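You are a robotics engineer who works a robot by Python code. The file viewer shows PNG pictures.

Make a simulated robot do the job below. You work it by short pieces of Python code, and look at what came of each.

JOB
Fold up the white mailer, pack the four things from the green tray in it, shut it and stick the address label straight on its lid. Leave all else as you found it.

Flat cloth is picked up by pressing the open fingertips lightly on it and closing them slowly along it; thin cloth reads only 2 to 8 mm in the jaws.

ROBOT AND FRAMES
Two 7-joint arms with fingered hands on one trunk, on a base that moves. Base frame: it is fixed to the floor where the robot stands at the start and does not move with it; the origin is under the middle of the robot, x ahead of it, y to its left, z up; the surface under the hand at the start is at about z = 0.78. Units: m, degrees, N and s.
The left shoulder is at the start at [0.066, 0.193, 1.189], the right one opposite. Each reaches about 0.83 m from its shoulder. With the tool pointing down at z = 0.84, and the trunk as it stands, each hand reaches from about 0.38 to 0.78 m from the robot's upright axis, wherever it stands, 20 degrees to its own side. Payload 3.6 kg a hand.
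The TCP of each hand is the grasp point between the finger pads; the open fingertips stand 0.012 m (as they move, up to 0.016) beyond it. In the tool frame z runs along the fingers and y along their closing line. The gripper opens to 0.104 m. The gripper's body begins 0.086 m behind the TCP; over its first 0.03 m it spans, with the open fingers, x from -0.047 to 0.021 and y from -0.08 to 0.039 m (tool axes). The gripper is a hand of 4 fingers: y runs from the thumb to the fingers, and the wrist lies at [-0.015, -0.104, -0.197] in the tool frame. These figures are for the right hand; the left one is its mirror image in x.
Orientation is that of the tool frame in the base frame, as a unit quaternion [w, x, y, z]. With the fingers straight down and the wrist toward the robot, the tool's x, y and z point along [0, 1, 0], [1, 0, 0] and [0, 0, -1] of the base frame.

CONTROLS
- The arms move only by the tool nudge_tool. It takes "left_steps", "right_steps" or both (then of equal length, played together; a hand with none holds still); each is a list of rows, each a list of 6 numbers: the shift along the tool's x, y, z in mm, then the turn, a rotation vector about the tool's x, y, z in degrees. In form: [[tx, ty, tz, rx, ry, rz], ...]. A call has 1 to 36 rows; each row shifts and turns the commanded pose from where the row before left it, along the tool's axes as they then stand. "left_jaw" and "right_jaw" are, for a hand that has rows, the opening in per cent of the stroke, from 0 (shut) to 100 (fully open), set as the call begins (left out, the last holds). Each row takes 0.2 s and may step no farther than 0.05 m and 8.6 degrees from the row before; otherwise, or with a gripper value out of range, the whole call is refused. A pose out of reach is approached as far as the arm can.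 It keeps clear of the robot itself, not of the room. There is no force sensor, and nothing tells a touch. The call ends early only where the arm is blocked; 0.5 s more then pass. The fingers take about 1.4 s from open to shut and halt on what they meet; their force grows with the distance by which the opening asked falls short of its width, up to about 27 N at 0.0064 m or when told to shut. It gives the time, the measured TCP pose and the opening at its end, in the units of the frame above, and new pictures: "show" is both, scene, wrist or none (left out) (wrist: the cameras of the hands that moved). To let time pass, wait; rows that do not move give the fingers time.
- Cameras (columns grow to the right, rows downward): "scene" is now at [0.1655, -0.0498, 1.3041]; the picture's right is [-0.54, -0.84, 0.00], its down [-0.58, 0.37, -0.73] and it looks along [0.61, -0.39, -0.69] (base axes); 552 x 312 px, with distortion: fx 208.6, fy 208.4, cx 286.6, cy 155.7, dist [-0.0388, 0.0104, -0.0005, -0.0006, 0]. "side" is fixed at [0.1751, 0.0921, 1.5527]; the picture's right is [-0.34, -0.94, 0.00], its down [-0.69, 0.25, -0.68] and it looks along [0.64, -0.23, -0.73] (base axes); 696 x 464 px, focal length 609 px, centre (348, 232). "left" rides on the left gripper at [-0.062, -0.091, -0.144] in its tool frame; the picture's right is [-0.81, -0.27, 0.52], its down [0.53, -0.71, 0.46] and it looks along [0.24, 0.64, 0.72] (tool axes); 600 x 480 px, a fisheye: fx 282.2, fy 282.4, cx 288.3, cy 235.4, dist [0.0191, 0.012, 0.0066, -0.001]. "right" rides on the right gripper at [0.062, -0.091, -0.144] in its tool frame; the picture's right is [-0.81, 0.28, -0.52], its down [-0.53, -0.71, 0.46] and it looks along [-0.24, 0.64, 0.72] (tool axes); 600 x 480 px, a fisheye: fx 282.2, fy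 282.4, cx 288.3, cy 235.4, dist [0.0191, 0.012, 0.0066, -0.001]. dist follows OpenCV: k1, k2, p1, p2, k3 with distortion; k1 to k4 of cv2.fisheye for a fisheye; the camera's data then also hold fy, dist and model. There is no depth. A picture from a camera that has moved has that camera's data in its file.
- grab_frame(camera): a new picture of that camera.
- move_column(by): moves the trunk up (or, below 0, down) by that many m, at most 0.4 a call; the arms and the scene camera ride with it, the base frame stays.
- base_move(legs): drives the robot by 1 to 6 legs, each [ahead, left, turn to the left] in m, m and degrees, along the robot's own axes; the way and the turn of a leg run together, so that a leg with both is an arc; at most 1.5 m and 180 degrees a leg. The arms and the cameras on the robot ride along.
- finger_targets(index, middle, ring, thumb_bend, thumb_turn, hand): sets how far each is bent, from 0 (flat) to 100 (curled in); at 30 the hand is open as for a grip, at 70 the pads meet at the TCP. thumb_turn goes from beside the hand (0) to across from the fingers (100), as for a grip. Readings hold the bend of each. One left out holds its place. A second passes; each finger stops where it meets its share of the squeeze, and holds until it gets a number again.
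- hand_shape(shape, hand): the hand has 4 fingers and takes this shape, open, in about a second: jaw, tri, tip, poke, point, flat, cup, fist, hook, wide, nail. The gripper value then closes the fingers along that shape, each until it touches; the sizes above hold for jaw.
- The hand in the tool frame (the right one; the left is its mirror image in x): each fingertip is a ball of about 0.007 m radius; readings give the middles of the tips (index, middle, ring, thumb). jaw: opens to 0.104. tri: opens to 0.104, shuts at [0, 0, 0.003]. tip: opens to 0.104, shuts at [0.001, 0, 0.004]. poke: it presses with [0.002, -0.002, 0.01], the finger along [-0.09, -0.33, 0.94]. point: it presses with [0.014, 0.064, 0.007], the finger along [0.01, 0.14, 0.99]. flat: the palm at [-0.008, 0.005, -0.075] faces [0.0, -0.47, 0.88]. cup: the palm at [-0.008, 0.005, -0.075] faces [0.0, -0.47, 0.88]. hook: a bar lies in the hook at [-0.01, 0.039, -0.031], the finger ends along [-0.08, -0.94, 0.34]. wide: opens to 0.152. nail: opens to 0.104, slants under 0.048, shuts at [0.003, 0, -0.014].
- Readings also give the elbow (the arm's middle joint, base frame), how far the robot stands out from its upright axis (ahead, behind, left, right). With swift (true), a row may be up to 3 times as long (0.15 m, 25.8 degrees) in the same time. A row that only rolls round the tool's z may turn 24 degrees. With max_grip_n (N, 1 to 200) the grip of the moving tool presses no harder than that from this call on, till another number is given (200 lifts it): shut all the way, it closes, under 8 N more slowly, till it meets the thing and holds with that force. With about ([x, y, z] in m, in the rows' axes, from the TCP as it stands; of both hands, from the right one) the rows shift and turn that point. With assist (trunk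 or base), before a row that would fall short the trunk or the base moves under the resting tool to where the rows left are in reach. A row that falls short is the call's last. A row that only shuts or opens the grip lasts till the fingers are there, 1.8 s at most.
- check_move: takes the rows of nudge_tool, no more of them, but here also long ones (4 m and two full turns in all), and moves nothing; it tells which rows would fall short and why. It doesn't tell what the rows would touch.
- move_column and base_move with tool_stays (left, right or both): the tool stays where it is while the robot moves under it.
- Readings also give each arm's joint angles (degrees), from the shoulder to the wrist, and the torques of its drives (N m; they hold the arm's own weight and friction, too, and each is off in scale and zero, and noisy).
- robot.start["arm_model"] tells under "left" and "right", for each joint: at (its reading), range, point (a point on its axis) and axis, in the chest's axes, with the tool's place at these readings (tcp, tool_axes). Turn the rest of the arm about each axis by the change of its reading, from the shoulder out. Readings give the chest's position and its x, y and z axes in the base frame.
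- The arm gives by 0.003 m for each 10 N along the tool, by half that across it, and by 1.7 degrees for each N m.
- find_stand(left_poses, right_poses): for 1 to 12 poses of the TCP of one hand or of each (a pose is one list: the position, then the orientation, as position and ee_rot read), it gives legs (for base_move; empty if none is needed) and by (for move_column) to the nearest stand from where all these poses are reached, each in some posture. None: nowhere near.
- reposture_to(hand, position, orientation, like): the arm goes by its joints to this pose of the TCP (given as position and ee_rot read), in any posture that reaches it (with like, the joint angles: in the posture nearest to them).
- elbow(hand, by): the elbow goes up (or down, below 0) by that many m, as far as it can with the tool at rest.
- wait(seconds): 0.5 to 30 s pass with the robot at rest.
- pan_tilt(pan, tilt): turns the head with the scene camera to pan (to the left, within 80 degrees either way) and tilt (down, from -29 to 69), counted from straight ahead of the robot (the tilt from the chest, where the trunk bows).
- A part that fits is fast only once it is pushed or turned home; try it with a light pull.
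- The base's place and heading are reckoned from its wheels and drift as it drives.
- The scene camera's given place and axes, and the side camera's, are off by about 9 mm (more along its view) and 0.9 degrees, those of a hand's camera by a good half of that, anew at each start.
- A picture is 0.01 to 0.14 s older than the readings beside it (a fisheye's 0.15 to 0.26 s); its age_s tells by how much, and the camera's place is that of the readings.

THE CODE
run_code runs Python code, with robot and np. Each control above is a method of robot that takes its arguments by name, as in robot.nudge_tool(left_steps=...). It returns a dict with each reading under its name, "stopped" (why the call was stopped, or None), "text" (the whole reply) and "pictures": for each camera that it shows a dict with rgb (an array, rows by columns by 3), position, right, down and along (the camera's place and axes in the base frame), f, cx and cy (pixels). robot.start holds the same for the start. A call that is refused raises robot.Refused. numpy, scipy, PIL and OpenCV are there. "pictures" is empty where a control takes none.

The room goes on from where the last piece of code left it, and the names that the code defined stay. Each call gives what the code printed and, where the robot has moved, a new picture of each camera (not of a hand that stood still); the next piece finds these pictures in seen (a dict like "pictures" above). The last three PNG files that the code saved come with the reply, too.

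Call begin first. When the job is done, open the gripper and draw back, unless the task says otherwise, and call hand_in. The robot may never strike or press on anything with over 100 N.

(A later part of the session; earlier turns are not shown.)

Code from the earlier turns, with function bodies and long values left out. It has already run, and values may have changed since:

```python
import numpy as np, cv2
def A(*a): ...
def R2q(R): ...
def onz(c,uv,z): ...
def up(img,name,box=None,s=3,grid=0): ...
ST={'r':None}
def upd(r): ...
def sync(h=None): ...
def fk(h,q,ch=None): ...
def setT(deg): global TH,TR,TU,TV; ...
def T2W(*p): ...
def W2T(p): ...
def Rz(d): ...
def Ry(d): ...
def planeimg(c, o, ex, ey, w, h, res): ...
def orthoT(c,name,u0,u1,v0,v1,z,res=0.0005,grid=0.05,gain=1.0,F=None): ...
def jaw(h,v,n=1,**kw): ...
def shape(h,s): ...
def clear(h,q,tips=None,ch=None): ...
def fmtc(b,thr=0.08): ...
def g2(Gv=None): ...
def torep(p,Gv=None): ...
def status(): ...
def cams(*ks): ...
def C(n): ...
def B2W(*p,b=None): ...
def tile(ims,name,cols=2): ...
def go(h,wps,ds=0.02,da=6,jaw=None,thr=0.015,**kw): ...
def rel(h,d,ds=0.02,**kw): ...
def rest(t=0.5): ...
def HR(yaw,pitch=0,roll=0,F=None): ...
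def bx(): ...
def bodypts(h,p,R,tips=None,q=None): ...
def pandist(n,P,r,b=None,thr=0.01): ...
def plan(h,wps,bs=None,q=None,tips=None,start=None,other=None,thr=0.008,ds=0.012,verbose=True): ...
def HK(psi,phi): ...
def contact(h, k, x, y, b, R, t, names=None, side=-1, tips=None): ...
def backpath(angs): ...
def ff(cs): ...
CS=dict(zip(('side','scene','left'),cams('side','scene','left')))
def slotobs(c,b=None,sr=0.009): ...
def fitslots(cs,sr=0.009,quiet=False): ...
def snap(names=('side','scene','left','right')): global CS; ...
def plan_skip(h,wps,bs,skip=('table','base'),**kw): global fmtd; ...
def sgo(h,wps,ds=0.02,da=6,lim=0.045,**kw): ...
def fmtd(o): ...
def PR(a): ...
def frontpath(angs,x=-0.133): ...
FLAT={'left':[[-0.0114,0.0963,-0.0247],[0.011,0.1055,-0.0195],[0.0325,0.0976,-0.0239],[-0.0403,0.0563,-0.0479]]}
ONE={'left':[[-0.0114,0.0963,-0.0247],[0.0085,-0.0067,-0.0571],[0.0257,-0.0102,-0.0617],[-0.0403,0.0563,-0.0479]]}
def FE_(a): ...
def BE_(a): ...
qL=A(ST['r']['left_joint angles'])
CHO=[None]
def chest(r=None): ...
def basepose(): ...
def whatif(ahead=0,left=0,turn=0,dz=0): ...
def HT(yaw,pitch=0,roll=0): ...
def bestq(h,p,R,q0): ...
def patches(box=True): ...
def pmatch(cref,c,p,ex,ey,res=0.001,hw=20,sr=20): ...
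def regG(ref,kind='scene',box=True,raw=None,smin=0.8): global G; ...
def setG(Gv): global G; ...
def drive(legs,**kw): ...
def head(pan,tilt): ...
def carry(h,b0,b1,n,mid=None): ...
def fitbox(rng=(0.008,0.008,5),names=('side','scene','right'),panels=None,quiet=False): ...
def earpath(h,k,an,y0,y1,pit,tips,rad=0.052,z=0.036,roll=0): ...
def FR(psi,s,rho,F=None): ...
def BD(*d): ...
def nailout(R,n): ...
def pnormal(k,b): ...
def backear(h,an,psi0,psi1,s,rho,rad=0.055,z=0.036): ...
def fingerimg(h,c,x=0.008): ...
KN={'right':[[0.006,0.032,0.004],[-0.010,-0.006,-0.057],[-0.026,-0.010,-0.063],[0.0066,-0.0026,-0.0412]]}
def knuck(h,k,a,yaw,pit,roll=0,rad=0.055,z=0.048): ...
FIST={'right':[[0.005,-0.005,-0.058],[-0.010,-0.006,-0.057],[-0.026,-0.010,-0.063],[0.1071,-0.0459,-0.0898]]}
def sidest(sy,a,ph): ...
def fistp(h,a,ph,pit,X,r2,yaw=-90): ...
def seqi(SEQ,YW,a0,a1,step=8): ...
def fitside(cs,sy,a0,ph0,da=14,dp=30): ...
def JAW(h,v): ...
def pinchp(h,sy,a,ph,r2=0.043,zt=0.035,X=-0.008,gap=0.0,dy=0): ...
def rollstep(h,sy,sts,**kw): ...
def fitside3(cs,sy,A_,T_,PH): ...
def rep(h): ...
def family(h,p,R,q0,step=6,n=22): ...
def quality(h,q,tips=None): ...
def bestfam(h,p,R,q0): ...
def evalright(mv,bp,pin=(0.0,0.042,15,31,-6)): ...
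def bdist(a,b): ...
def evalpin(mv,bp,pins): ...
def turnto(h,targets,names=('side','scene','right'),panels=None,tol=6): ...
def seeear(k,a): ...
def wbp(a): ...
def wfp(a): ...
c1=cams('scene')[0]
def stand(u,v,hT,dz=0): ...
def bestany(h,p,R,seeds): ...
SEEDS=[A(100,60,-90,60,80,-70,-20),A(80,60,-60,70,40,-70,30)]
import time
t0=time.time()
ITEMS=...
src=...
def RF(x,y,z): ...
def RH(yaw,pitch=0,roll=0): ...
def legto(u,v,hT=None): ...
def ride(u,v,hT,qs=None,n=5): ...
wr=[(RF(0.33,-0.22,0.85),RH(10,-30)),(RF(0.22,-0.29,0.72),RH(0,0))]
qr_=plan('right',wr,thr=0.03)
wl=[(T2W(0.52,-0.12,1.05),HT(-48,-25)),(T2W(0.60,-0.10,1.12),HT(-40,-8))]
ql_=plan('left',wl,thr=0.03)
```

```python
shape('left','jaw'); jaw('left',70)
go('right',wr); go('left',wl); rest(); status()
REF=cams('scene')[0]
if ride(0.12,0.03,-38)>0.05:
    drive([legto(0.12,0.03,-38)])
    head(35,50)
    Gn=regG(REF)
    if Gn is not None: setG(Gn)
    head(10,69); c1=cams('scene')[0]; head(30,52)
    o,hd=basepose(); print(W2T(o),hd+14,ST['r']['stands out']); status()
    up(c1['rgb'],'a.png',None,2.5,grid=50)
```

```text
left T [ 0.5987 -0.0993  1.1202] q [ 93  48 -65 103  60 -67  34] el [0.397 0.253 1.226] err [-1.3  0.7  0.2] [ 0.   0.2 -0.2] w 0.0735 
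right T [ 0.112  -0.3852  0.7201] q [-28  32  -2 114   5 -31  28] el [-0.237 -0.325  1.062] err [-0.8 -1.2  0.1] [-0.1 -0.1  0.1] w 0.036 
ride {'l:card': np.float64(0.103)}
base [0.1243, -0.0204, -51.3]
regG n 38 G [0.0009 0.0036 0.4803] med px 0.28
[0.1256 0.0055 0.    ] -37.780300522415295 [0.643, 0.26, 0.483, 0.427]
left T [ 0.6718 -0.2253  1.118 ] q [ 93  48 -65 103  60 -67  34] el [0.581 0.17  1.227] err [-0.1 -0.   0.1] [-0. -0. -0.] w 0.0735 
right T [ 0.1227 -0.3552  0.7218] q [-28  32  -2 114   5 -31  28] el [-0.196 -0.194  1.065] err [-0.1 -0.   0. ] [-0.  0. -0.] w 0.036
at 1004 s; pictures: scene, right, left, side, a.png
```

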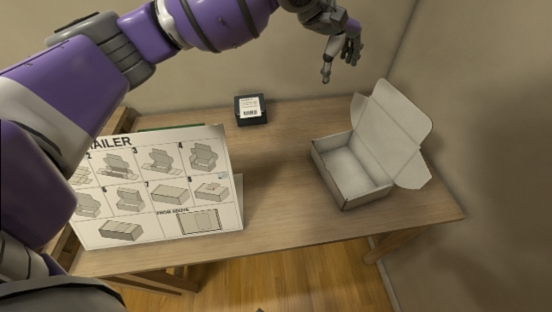

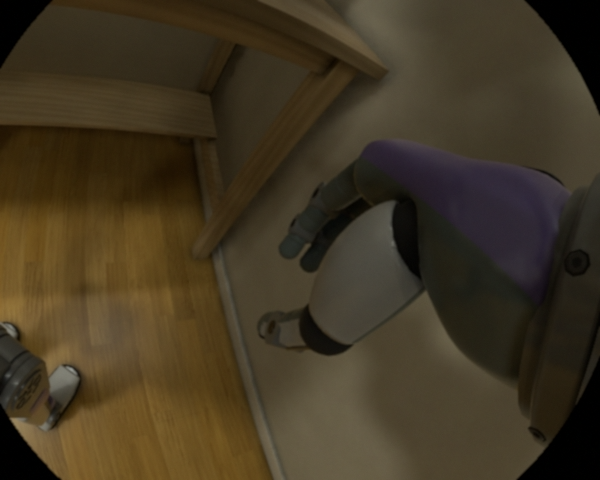

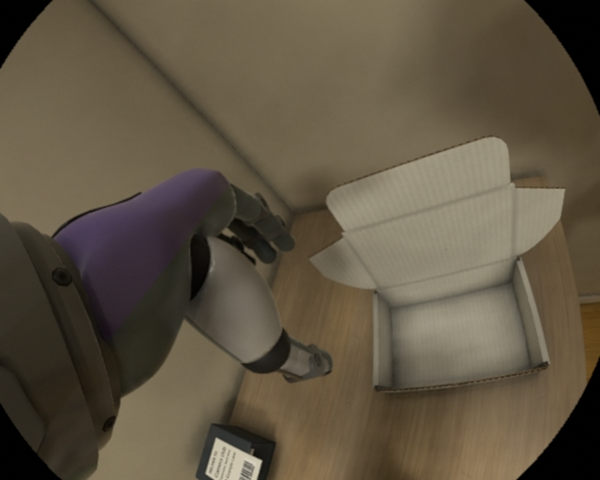

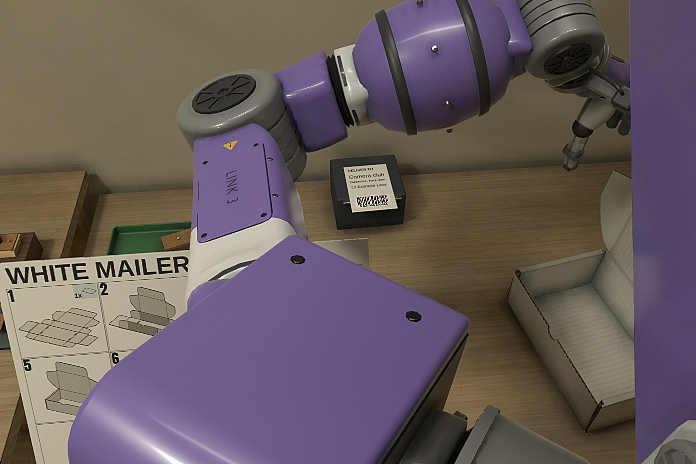

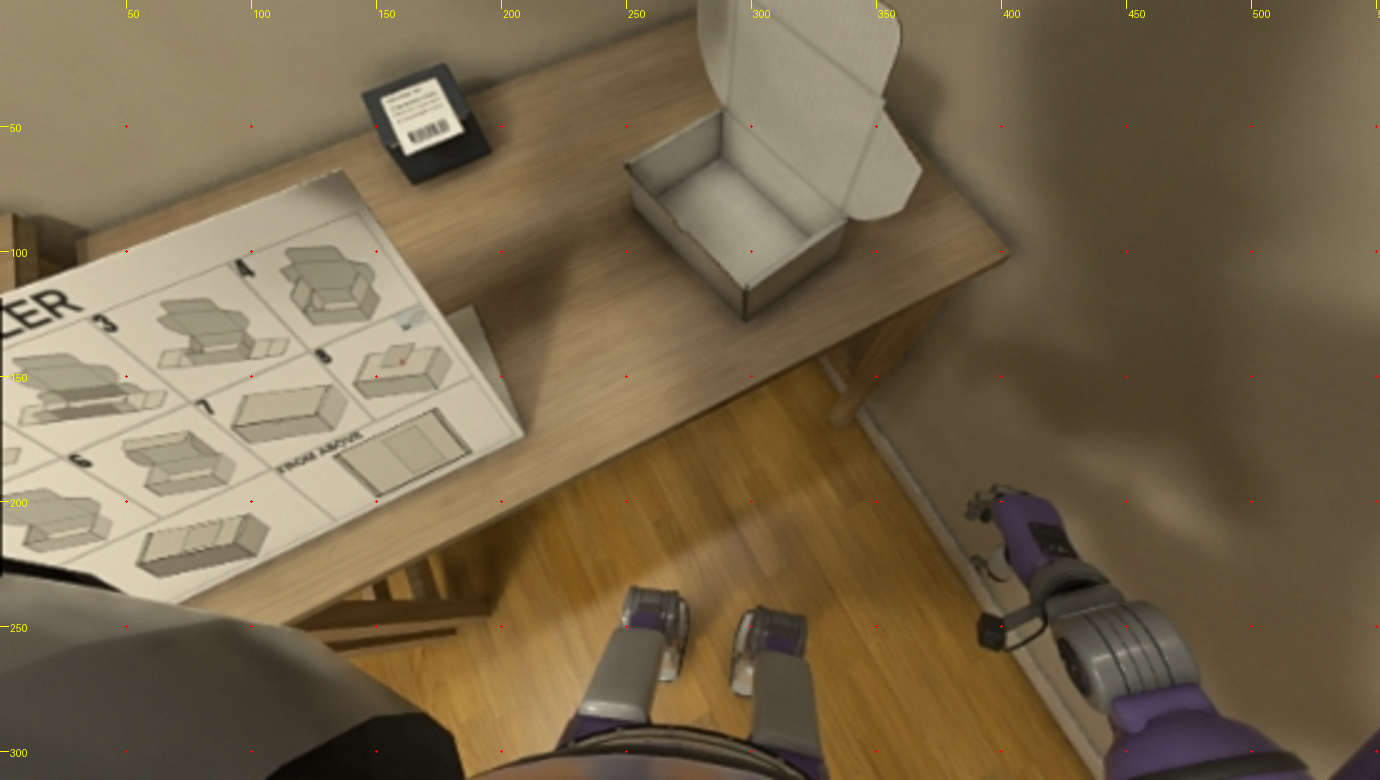

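```python
o,hd=basepose()
for n,uv,zs in (('knee L outer',(249,237),(0.42,0.5)),('thigh L top outer',(231,286),(0.7,0.8)),('hip L',(222,298),(0.8,0.9)),('belly',(275,290),(0.95,1.1)),('toe L',(272,243),(0.03,)),('table leg L',(196,243),(0.0,)),('bench leg',(182,253),(0.0,)),('table leg R',(336,168),(0.0,))):
    for z in zs:
        p=onz(c1,uv,z)[0]; print(n,z,'robot',((p-o)@Rz(hd))[:2].round(3),'T',W2T(p)[:2].round(3))
P=[list(map(float,torep(T2W(u,v,0.797))))+R2q(g2()[0]@HT(*o_)) for u,v,o_ in ((0.875,0.34,(17,4,0)),(0.755,0.413,(-90,0,-10)),(0.755,0.325,(-108,0,0)))]
r=robot.find_stand(left_poses=P); print(r['text'][:600])
```

```text
knee L outer 0.42 robot [0.084 0.159] T [0.289 0.079]
knee L outer 0.5 robot [0.086 0.146] T [0.283 0.068]
thigh L top outer 0.7 robot [-0.039  0.134] T [0.177 0.135]
thigh L top outer 0.8 robot [-0.016  0.114] T [0.183 0.105]
hip L 0.8 robot [-0.042  0.128] T [0.171 0.133]
hip L 0.9 robot [-0.015  0.106] T [0.179 0.098]
belly 0.95 robot [0.025 0.012] T [ 0.153 -0.001]
belly 1.1 robot [0.057 0.01 ] T [ 0.177 -0.022]
toe L 0.03 robot [0.063 0.082] T [0.225 0.031]
table leg L 0.0 robot [-0.015  0.534] T [0.441 0.437]
bench leg 0.0 robot [-0.083  0.6  ] T [0.428 0.53 ]
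table leg R 0.0 robot [ 0.597 -0.259] T [ 0.439 -0.565]
legs: [[0.0, 0.225, 0.0]]
by: -0.1
at 1004 s; pictures: scene, side
```

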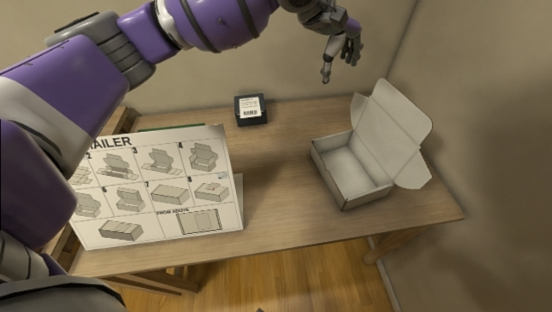

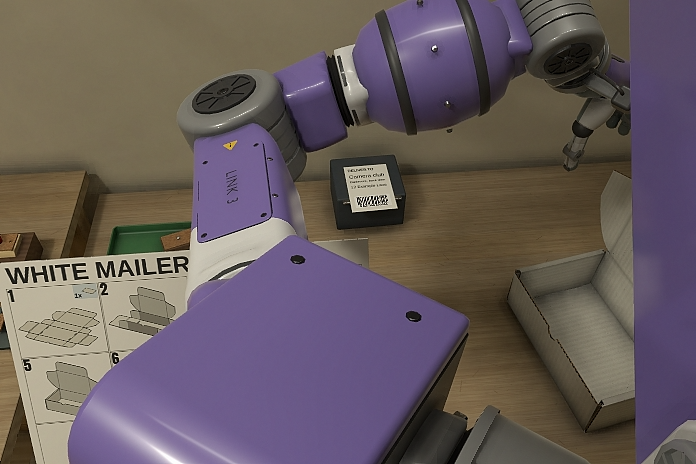

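```python
REF=cams('scene')[0]
PS=(0.225,0.26); QS=(0.225,0.06)
if ride(*PS,-38)>0.05:
    drive([legto(*PS)])
    head(25,56)
    Gn=regG(REF)
    if Gn is not None: setG(Gn)
    o,hd=basepose(); print(W2T(o),hd+14); status()
wl=[(T2W(0.80,0.18,1.08),HT(-45,0)),(T2W(0.80,0.28,1.0),HT(-60,4))]
ql_=plan('left',wl,thr=0.03); print(W2T(fk('left',ql_)[2][[1,3,5]]),fmtc(clear('left',ql_),0.2))
```

```text
ride {'l:card': np.float64(0.101)}
base [0.2759, 0.2018, -51.5]
regG n 34 G [0.0011 0.0045 0.265 ] med px 0.43
[0.2202 0.257  0.    ] -37.76499314639872
left T [0.7684 0.0259 1.1184] q [ 93  48 -65 103  60 -67  34] el [0.678 0.422 1.224] err [0.1 0.1 0. ] [ 0. -0.  0.] w 0.0735 
right T [ 0.2199 -0.1049  0.7212] q [-28  32  -2 114   5 -31  28] el [-0.098  0.054  1.061] err [0.1 0.  0. ] [ 0. -0. -0.] w 0.036 
0 q [ 87  70 -64 111  66 -67  35]    | 
1 q [ 76  85 -69 107  84 -49   0]    | 
[[0.3704 0.388  1.2684]
 [0.6016 0.5986 1.2484]
 [0.7678 0.3658 1.204 ]] wallB:0.164(palm) card:0.112(cam)
at 1009 s; pictures: scene, right, left, side
```

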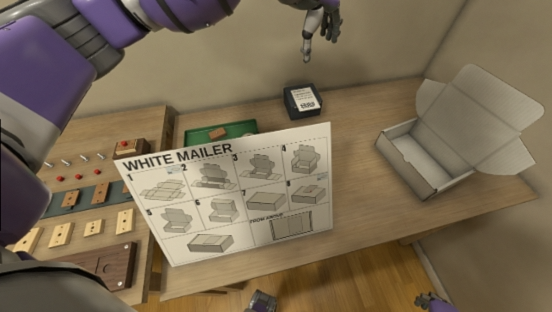

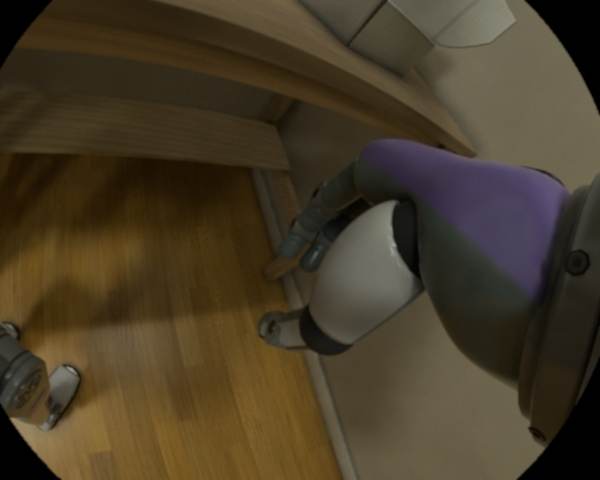

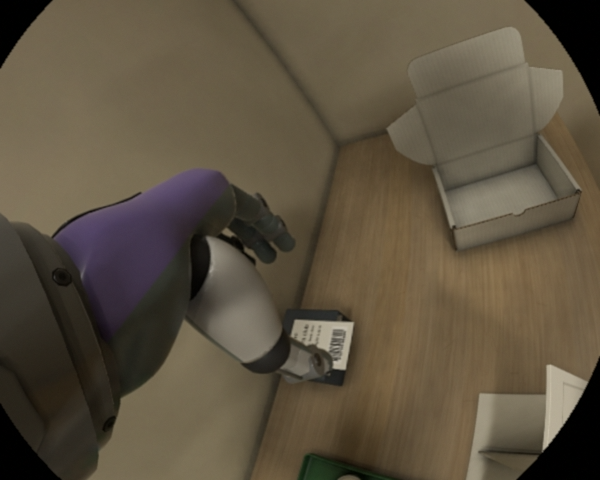

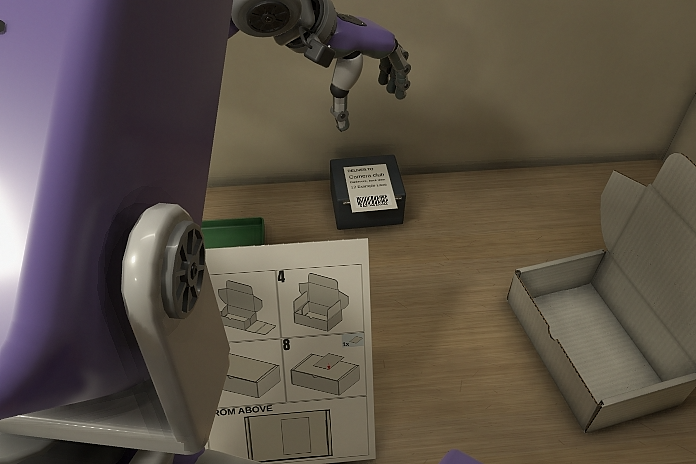

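```python
go('left',wl); rest(); V1=cams('left')[0]
w2=[(T2W(0.79,0.36,0.96),HT(-85,8))]; plan('left',w2,thr=0.03); go('left',w2,thr=0.05); rest(); V2=cams('left')[0]
w3=[(T2W(0.80,0.36,1.0),HT(-40,8)),(T2W(0.84,0.39,0.97),HT(5,14))]; plan('left',w3,thr=0.03); go('left',w3,thr=0.05); rest(); V3=cams('left')[0]
status()
tile([up(c['rgb'],None,None,1) for c in (V1,V2,V3)],'b.png',3)
tile([orthoT(c,None,0.66,0.95,0.16,0.5,0.80,res=0.0006,gain=1.3) for c in (V1,V2,V3)],'a.png',3)
```

```text
0 q [ 68  89 -69  97 110 -52 -50]    | 
0 q [ 68  96 -65 111  79 -48  19]    | 
1 q [ 68  87 -64 102  64 -66  65]    | 
left T [0.8418 0.3875 0.9696] q [ 65  86 -61 102  64 -67  64] el [0.596 0.608 1.248] err [ 1.8 -2.5 -0.4] [ 0.   0.2 -0. ] w 0.0735 
right T [ 0.2199 -0.1049  0.7212] q [-28  32  -2 114   5 -31  28] el [-0.098  0.054  1.061] err [0.1 0.  0. ] [ 0. -0. -0.] w 0.036
at 1020 s; pictures: scene, left, side, b.png, a.png
```

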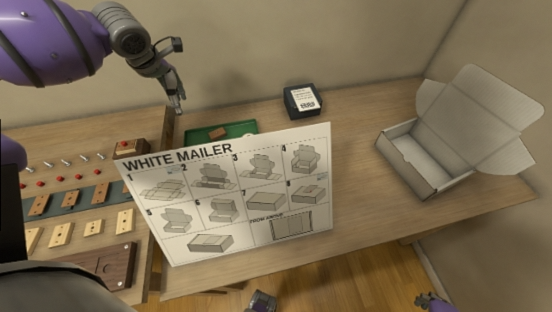

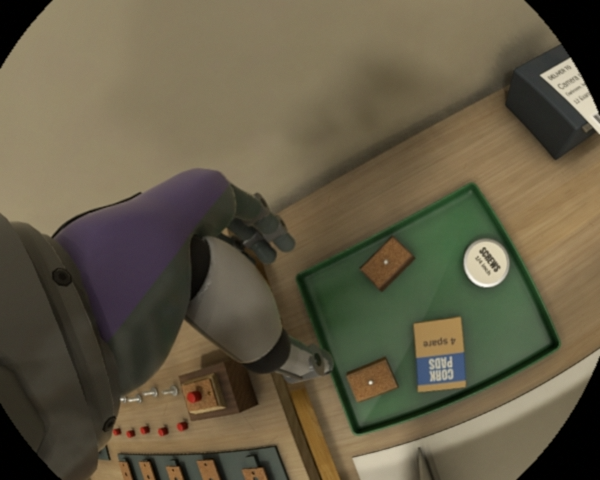

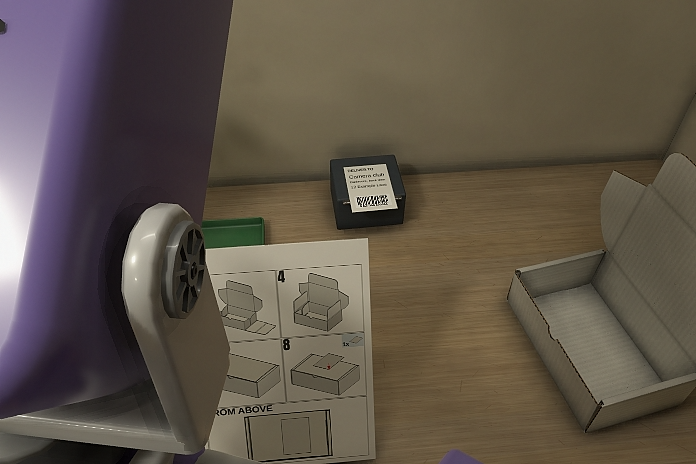

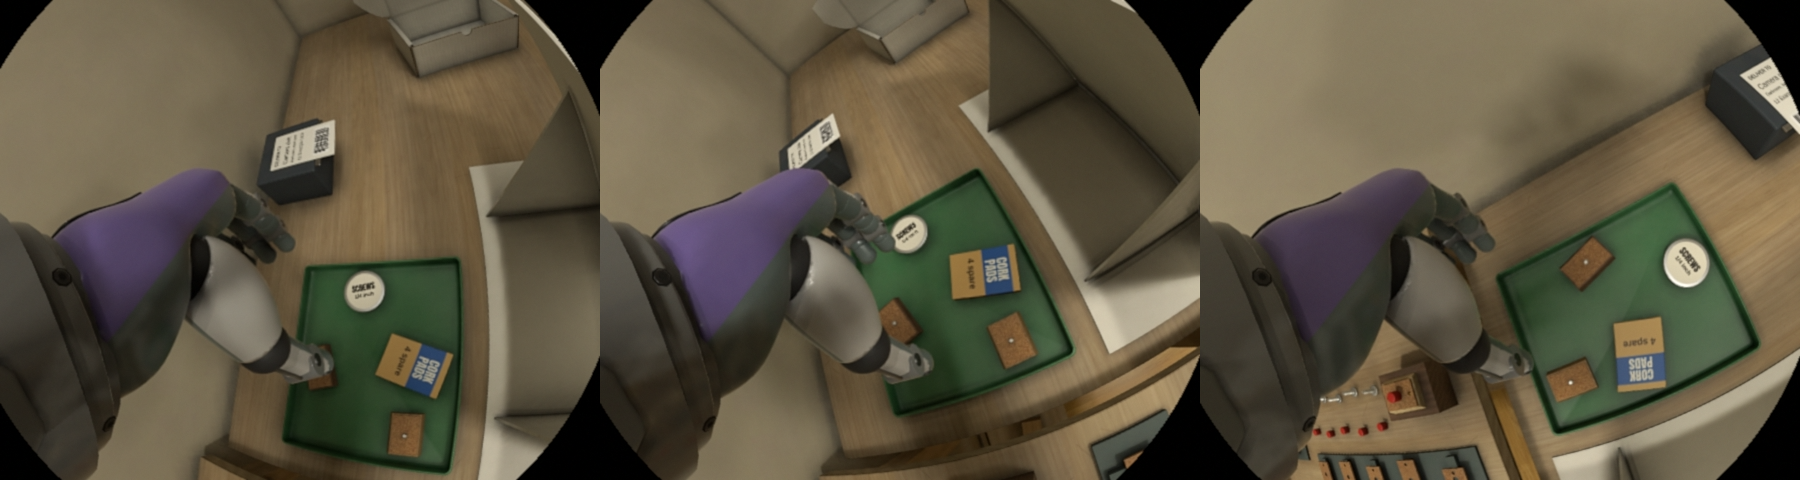

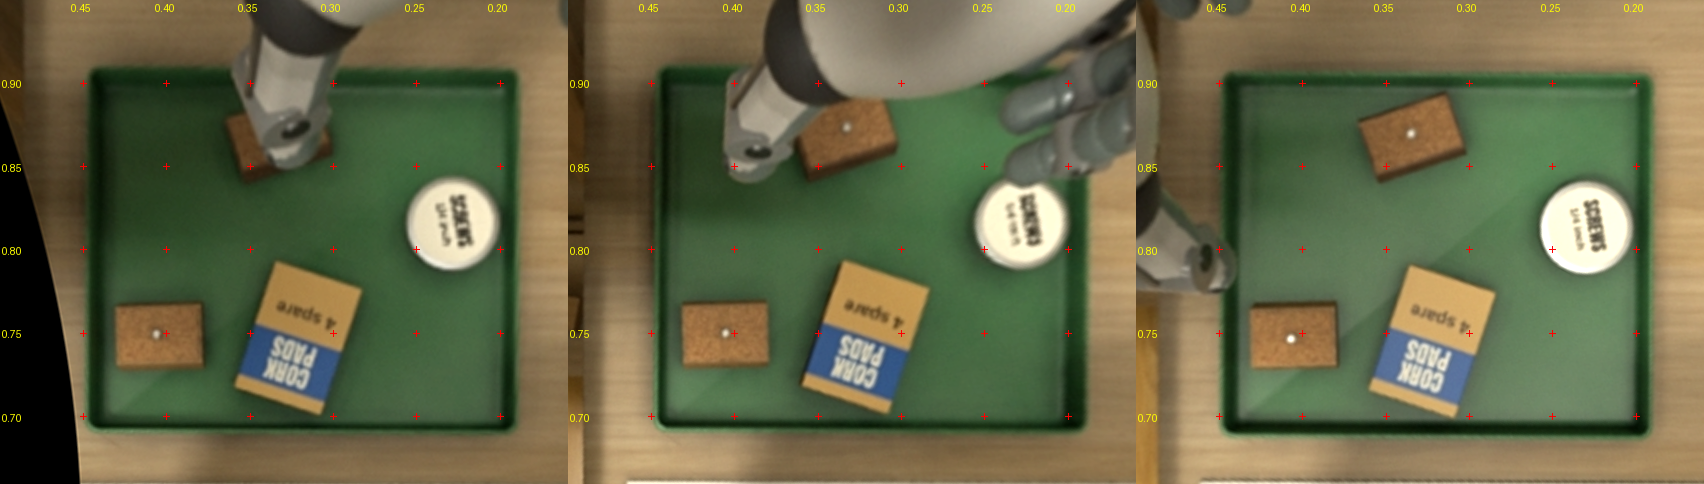

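```python
def zfit(cs,u,v,hw,zs=np.arange(0.78,0.83,0.001),res=0.0005):
    n=int(2*hw/res)+1; out=[]
    p0=T2W(u,v,0.8); c0=cs[0]; d=(p0-c0['position']); 
    for z in zs:
        p=c0['position']+d*(z-c0['position'][2])/d[2]
        I=[cv2.GaussianBlur(planeimg(c,p,-TV,-TU,n,n,res).astype(np.float32),(0,0),1.5) for c in cs]; I=[(i-i.mean((0,1))).ravel() for i in I]; I=[i/np.linalg.norm(i) for i in I]
        out.append(np.mean([I[i]@I[j] for i in range(len(I)) for j in range(i)]))
    k=int(np.argmax(out)); return round(float(zs[k]),3),round(float(out[k]),2)
L2=C('L2')
for n,u,v,hw,views in (('B',0.749,0.404,0.03,[(V1,V2),(V1,V3),(V2,L2),(V3,L2)]),('Y',0.745,0.32,0.025,[(V1,V2),(V1,V3),(V2,V3),(V1,L2)]),('T',0.815,0.228,0.02,[(V1,V2),(V1,V3),(V1,L2),(V3,L2)]),('A',0.868,0.334,0.03,[(V3,V2),(V3,L2)]),('rim',0.695,0.19,0.015,[(V1,V2),(V1,V3)]),('rim2',0.695,0.44,0.015,[(V1,V2),(V1,V3)])):
    print(n,[zfit(list(p),u,v,hw) for p in views])
for c in (V1,V2,V3,L2): print(W2T(c['position']))
tile([up(V2['rgb'],None,(270,160,500,420),3.5),up(V3['rgb'],None,(290,170,570,440),3.3)],'a.png')
```

```text
B [(0.799, 0.96), (0.806, 0.89), (0.809, 0.74), (0.808, 0.72)]
Y [(0.799, 0.98), (0.807, 0.94), (0.806, 0.92), (0.81, 0.76)]
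T [(0.802, 0.96), (0.81, 0.79), (0.812, 0.86), (0.808, 0.95)]
A [(0.802, 0.52), (0.807, 0.76)]
rim [(0.799, 0.97), (0.806, 0.96)]
rim2 [(0.797, 0.95), (0.809, 0.92)]
[0.7115 0.3132 1.1525]
[0.7278 0.4179 1.1173]
[0.7989 0.3249 1.1329]
[0.5036 0.1888 1.3152]
at 1020 s; pictures: a.png
```

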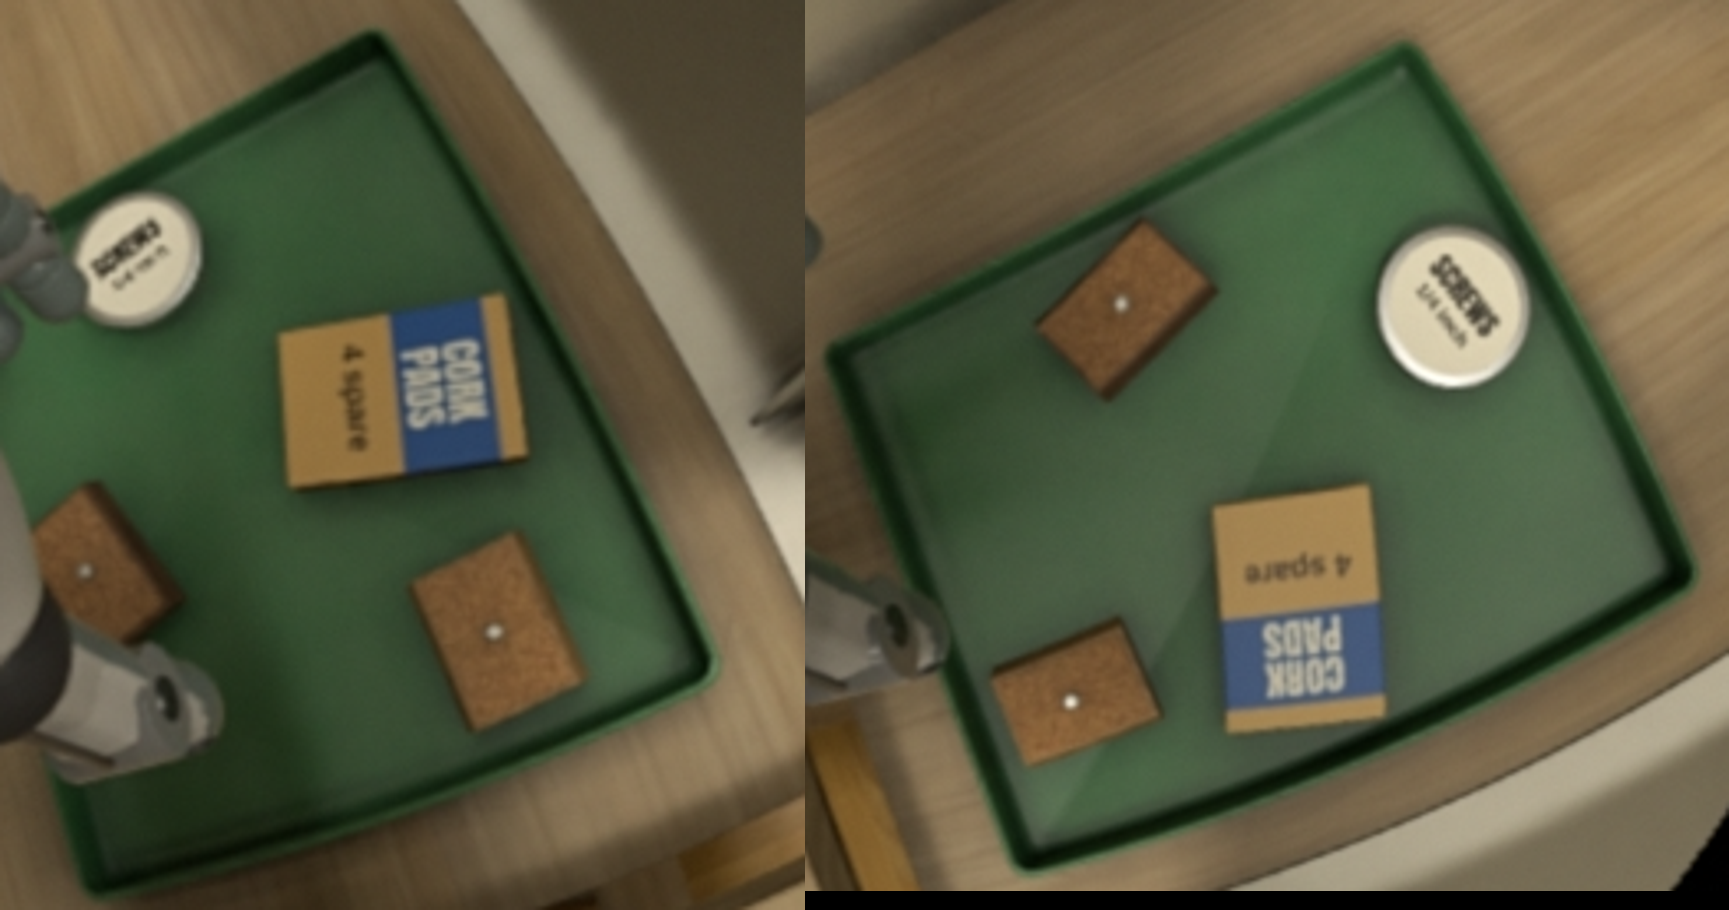

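```python
import inspect
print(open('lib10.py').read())
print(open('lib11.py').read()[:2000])
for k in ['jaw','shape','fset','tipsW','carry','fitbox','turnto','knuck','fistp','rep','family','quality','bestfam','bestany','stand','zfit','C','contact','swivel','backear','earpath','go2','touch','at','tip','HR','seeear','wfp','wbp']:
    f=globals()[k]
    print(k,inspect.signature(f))
print(KN,FIST,FLAT,ONE)
status()
```

```text
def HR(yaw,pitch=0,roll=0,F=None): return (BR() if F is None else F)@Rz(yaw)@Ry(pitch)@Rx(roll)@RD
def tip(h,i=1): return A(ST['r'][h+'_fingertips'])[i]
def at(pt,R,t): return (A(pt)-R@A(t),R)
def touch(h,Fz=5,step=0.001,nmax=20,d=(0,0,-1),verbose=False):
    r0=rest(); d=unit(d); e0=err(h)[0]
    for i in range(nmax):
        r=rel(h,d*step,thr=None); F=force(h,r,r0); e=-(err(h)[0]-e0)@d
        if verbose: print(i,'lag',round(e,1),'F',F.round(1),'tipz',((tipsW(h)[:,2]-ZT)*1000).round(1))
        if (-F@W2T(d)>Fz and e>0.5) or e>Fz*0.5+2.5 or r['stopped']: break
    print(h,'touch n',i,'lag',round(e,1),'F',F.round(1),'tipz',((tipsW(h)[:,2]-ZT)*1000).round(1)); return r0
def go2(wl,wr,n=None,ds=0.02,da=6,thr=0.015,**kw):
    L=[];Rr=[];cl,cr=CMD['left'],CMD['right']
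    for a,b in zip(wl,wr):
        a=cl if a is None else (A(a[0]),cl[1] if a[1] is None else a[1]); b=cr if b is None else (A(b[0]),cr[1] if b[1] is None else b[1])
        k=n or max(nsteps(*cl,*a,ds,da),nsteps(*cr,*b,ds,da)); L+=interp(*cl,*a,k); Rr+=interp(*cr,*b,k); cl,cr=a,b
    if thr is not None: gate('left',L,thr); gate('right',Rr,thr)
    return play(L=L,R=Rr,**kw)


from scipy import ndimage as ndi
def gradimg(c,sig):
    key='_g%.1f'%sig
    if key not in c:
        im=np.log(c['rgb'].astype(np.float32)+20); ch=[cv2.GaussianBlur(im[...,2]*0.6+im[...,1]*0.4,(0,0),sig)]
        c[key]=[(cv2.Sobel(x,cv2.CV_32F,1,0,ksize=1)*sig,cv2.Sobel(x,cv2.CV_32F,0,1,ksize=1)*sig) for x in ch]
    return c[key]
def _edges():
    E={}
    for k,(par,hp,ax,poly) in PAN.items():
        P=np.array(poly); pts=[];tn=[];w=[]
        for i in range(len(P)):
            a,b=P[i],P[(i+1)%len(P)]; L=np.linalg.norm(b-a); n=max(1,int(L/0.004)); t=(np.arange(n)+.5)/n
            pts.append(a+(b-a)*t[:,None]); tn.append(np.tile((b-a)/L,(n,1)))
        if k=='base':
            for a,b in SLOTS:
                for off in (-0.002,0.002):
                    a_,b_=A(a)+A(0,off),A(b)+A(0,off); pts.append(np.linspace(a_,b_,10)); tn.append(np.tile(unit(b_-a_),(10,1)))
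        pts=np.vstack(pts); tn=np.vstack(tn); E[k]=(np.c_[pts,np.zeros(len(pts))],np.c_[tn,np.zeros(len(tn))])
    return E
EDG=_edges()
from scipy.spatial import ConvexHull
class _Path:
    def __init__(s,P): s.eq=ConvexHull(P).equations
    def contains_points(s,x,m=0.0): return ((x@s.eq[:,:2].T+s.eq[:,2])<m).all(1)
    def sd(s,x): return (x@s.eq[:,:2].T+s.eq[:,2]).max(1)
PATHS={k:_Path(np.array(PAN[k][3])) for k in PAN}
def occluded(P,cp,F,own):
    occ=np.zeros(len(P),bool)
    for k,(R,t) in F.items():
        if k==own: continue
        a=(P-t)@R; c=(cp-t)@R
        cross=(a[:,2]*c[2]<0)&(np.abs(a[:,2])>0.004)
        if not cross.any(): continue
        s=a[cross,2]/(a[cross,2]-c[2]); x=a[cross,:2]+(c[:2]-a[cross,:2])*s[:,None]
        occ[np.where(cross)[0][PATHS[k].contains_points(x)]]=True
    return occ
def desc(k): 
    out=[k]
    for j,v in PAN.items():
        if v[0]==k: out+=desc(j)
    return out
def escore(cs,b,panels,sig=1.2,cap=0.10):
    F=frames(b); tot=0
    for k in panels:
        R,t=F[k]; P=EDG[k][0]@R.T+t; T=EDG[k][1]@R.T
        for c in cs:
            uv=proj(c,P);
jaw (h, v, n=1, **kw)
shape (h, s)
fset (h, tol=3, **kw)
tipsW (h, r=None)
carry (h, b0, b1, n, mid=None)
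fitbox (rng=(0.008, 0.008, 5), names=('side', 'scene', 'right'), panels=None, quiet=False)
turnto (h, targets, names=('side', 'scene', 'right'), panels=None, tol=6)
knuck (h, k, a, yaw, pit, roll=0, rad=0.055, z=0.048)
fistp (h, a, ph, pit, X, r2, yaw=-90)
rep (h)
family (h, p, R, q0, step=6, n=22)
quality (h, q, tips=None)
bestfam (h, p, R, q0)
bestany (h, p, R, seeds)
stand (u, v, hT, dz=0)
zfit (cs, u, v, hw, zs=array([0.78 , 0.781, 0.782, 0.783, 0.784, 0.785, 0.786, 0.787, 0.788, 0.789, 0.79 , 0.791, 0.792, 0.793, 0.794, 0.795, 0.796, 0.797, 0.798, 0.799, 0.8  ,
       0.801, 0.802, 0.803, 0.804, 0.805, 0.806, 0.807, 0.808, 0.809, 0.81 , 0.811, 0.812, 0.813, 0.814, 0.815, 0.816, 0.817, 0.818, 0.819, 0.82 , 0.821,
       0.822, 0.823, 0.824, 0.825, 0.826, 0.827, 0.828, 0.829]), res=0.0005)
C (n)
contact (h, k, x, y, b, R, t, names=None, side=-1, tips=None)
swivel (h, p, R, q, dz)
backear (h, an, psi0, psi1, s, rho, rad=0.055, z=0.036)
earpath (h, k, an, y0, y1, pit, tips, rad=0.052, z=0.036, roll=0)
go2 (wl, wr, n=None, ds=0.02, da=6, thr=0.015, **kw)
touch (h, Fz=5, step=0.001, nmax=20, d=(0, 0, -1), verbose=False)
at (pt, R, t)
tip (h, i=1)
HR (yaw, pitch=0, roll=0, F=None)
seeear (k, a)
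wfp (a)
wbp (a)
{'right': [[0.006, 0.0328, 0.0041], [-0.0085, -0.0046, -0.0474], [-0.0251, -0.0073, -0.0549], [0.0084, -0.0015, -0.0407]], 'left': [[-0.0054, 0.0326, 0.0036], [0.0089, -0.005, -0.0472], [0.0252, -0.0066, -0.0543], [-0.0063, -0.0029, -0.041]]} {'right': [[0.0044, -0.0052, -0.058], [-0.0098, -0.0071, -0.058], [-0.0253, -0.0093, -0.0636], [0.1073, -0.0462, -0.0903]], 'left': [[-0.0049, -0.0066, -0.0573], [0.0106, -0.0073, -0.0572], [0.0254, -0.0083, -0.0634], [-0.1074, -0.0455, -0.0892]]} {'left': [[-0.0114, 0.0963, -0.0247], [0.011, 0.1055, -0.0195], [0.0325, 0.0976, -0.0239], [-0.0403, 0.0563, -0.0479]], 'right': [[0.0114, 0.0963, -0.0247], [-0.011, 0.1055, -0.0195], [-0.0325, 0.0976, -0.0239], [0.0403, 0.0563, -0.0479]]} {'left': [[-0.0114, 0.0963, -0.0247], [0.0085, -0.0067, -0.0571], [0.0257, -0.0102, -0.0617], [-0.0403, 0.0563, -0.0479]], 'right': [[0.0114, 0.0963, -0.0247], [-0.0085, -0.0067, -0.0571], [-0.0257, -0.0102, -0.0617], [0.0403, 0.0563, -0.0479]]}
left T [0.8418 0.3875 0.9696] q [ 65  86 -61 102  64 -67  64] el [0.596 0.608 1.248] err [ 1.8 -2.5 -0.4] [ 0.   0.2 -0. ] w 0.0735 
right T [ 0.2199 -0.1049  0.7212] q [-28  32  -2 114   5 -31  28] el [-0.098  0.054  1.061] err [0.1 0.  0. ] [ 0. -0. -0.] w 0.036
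at 1020 s; pictures: none, as the robot has not moved
```

```python
snap(('side','scene','left'))
ims=[up(CS['scene']['rgb'],None,None,1.6),up(CS['left']['rgb'],None,None,1.4)]
tile(ims,'a.png')
tile([orthoT(CS[k],None,0.66,0.94,0.16,0.48,0.80,res=0.0005,grid=0.02) for k in ('scene','left')],'b.png')
```

```text
at 1020 s; pictures: a.png, b.png
```

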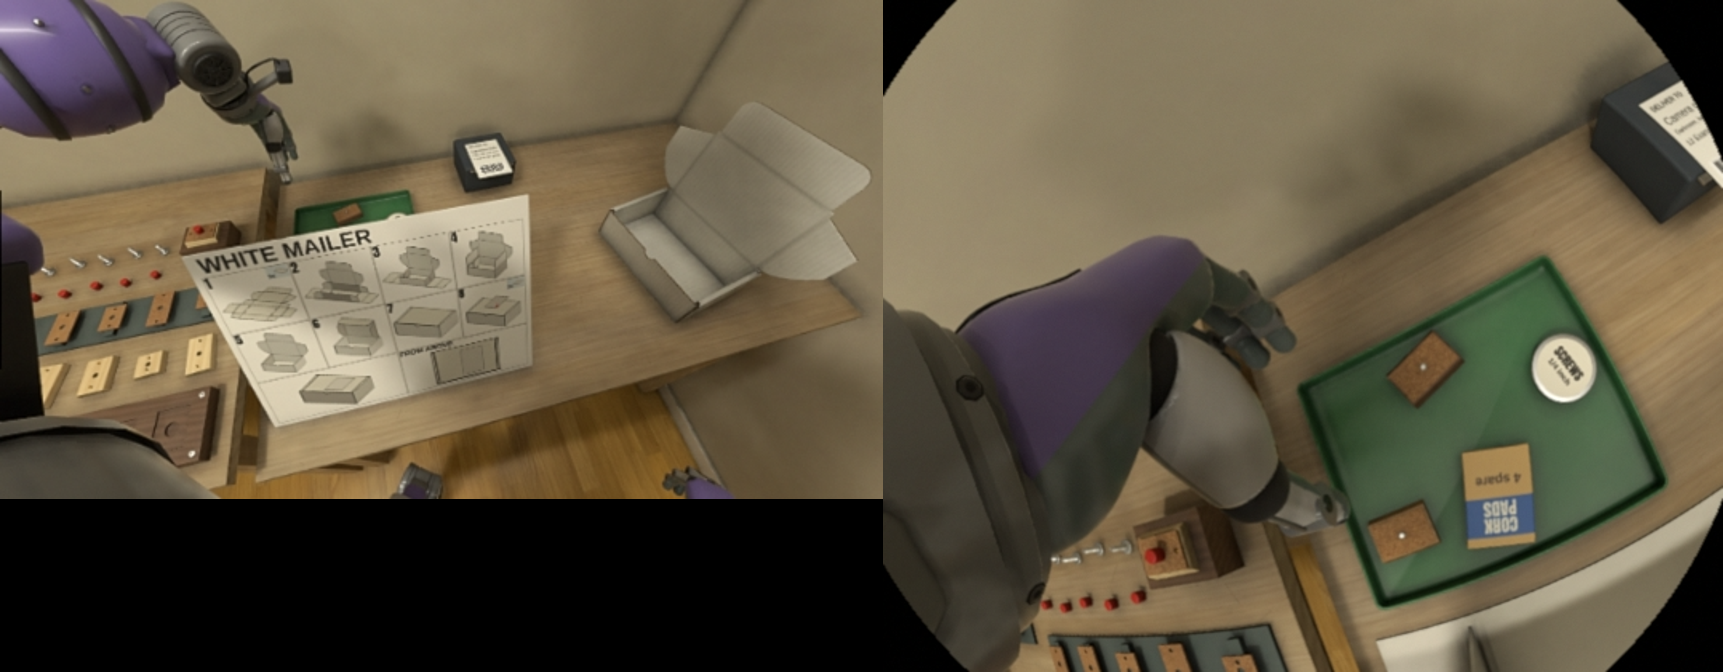

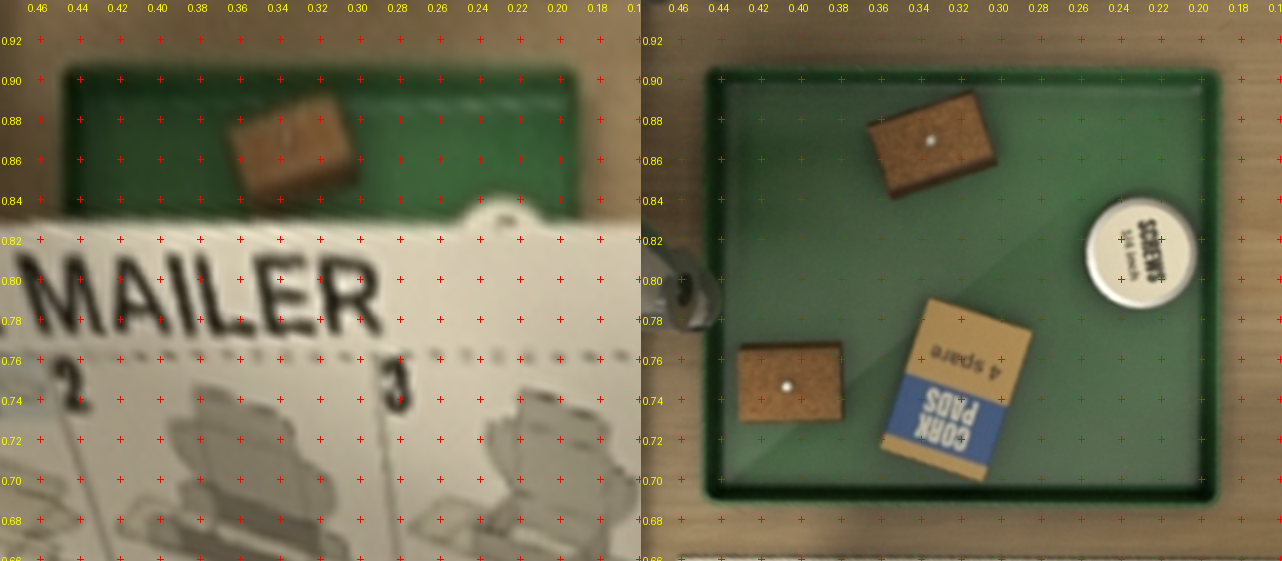

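```python
bx()
stand(QS[0],QS[1],-37.8)
q0=A(ST['r']['left_joint angles'])
for hd in (-20,0,20,45,70,90):
  for pit in (4,):
    print('heading B',hd,'pitch',pit)
    R=HR(hd,pit)
    q,e=bestq('left',B2W(0,0,0.02),R,q0)
    print('  q',q.round(0),round(e,1),fmtc(clear('left',q),0.1))
    for X in (0.02,0.01,0,-0.01,-0.02,-0.03,-0.04):
        row=[]
        for Y in np.arange(0.08,-0.091,-0.015):
            n,P,r=bodypts('left',B2W(X,Y,0.013),R,JAW('left',52))
            d=pandist(n,P,r,thr=0.03); d={k:v for k,v in d.items() if not k.endswith('/base') and not k.endswith('table')}
            row.append('%4d'%(min(list(d.values())+[0.03])*1000))
        print('  X%5.2f'%X,''.join(row))
whatif()
print(np.arange(0.08,-0.091,-0.015))
```

```text
{'f': 86.0, 'b': 87.0, 'efl': 90.0, 'efr': 90.0, 'ebl': 90.0, 'ebr': 90.0, 'sl': 90.0, 'sr': 90.0, 'tl': 90.0, 'tr': 90.0, 'il': 90.0, 'ir': 90.0, 'u': 0.6017, 'v': -0.2886, 'yaw': -80.0}
heading B -20 pitch 4
  q [ 73.  15. -84.  66.  68. -42. -13.] 0.0 card:-0.025(upper) table:0.082(palm)
  X 0.02   -8  -8  -8  -8  -8  -8  -8  -8  -8  -8  -8  -8
  X 0.01    1   1   1   1   1   1   1   1   1   1   1  -8
  X 0.00    5  11  11  11  11  11  11  11  11  11   6  -8
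  X-0.01    5  15  15  15  15  15  15  15  15  15   6  -8
  X-0.02    5   5   5   5   5   5   5   5   5   5   5  -8
  X-0.03   -4  -4  -4  -4  -4  -4  -4  -4  -4  -4  -4  -8
  X-0.04  -11 -11 -11 -11 -11 -11 -11 -11 -11 -11 -11 -11
heading B 0 pitch 4
  q [ 70.  16. -83.  73.  44. -46.  23.] 0.0 card:-0.036(upper) table:0.082(palm)
  X 0.02   -8  -7  -7  -7  -7  -7  -7  -7  -7  -7  -7  -7
  X 0.01   -8   2   2   2   2   2   2   2   2   2   2   2
  X 0.00   -8   4  12  12  12  12  12  12  12  12  12   4
  X-0.01   -8   4  13  13  13  13  13  13  13  13  13   4
  X-0.02   -8   3   3   3   3   3   3   3   3   3   3   3
  X-0.03   -8  -5  -5  -5  -5  -5  -5  -5  -5  -5  -5  -5
  X-0.04  -11 -11 -11 -11 -11 -11 -11 -11 -11 -11 -11 -11
heading B 20 pitch 4
  q [ 68.  14. -81.  76.  28. -56.  50.] 0.0 card:-0.048(upper) table:0.082(palm)
  X 0.02   -8  -8   0   0   0   0   0   0   0   0   0  -6
  X 0.01   -8  -8   4   9   9   9   9   9   9   9   7  -6
  X 0.00   -8  -8   4  19  19  19  19  19  19  19   7  -6
  X-0.01   -8  -8   4  17  17  17  17  17  17  17   7  -6
  X-0.02   -8  -8   4   7   7   7   7   7   7   7   7  -6
  X-0.03   -8  -8  -2  -2  -2  -2  -2  -2  -2  -2  -2  -6
  X-0.04   -9  -9  -9  -9  -9  -9  -9  -9  -9  -9  -9  -9
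heading B 45 pitch 4
  q [ 67.   9. -81.  74.  19. -71.  76.] 0.0 card:-0.039(upper) table:0.082(palm)
  X 0.02   -8  -8  -7   7  10  10  10  10  10   9  -5 -10
  X 0.01   -8  -8  -7   7  20  20  20  20  20   9  -5 -10
  X 0.00   -8  -8  -7   7  22  30  30  30  24   9  -5 -10
  X-0.01   -8  -8  -7   7  22  28  28  28  24   9  -5 -10
  X-0.02   -8  -8  -7   7  18  18  18  18  18   9  -5 -10
  X-0.03   -8  -8  -7   7   8   8   8   8   8   8  -5 -10
  X-0.04   -8  -8  -7  -1  -1  -1  -1  -1  -1  -1  -5 -10
heading B 70 pitch 4
  q [ 67.   1. -81.  66.  17. -83.  97.] 0.0 card:-0.004(upper) table:0.082(palm)
  X 0.02   -8  -8  -8   6  11  11  11  11  11   1 -11  -8
  X 0.01   -8  -8  -8   6  21  21  21  21  16   1 -11  -8
  X 0.00   -8  -8  -8   6  21  30  30  30  16   1 -11  -8
  X-0.01   -8  -8  -8   6  21  30  30  30  16   1 -11  -8
  X-0.02   -8  -8  -8   6  21  30  30  30  16   1 -11  -8
  X-0.03   -8  -8  -8   6  21  24  24  24  16   1 -11  -8
  X-0.04   -8  -8  -8   6  14  14  14  14  14   1 -11  -8
heading B 90 pitch 4
  q [ 68.  -7. -79.  54.  19. -90. 111.] 0.0 card:0.036(upper) table:0.082(palm)
  X 0.02  -20 -20 -20 -20 -20 -20 -20 -20 -20 -20 -20 -19
  X 0.01  -12 -12 -12 -12 -12 -12 -12 -12 -12 -12 -12 -12
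  X 0.00   -8  -8  -6  -2  -2  -2  -2  -2  -2  -2  -9  -8
  X-0.01   -8  -8  -6   7   7   7   7   7   7   0  -9  -8
  X-0.02   -8  -8  -6   8  17  17  17  17  14   0  -9  -8
  X-0.03   -8  -8  -6   8  10  10  10  10  10   0  -9  -8
  X-0.04   -8  -8  -6   0   0   0   0   0   0   0  -9  -8
[ 0.08   0.065  0.05   0.035  0.02   0.005 -0.01  -0.025 -0.04  -0.055 -0.07  -0.085]
at 1020 s; pictures: none, as the robot has not moved
```

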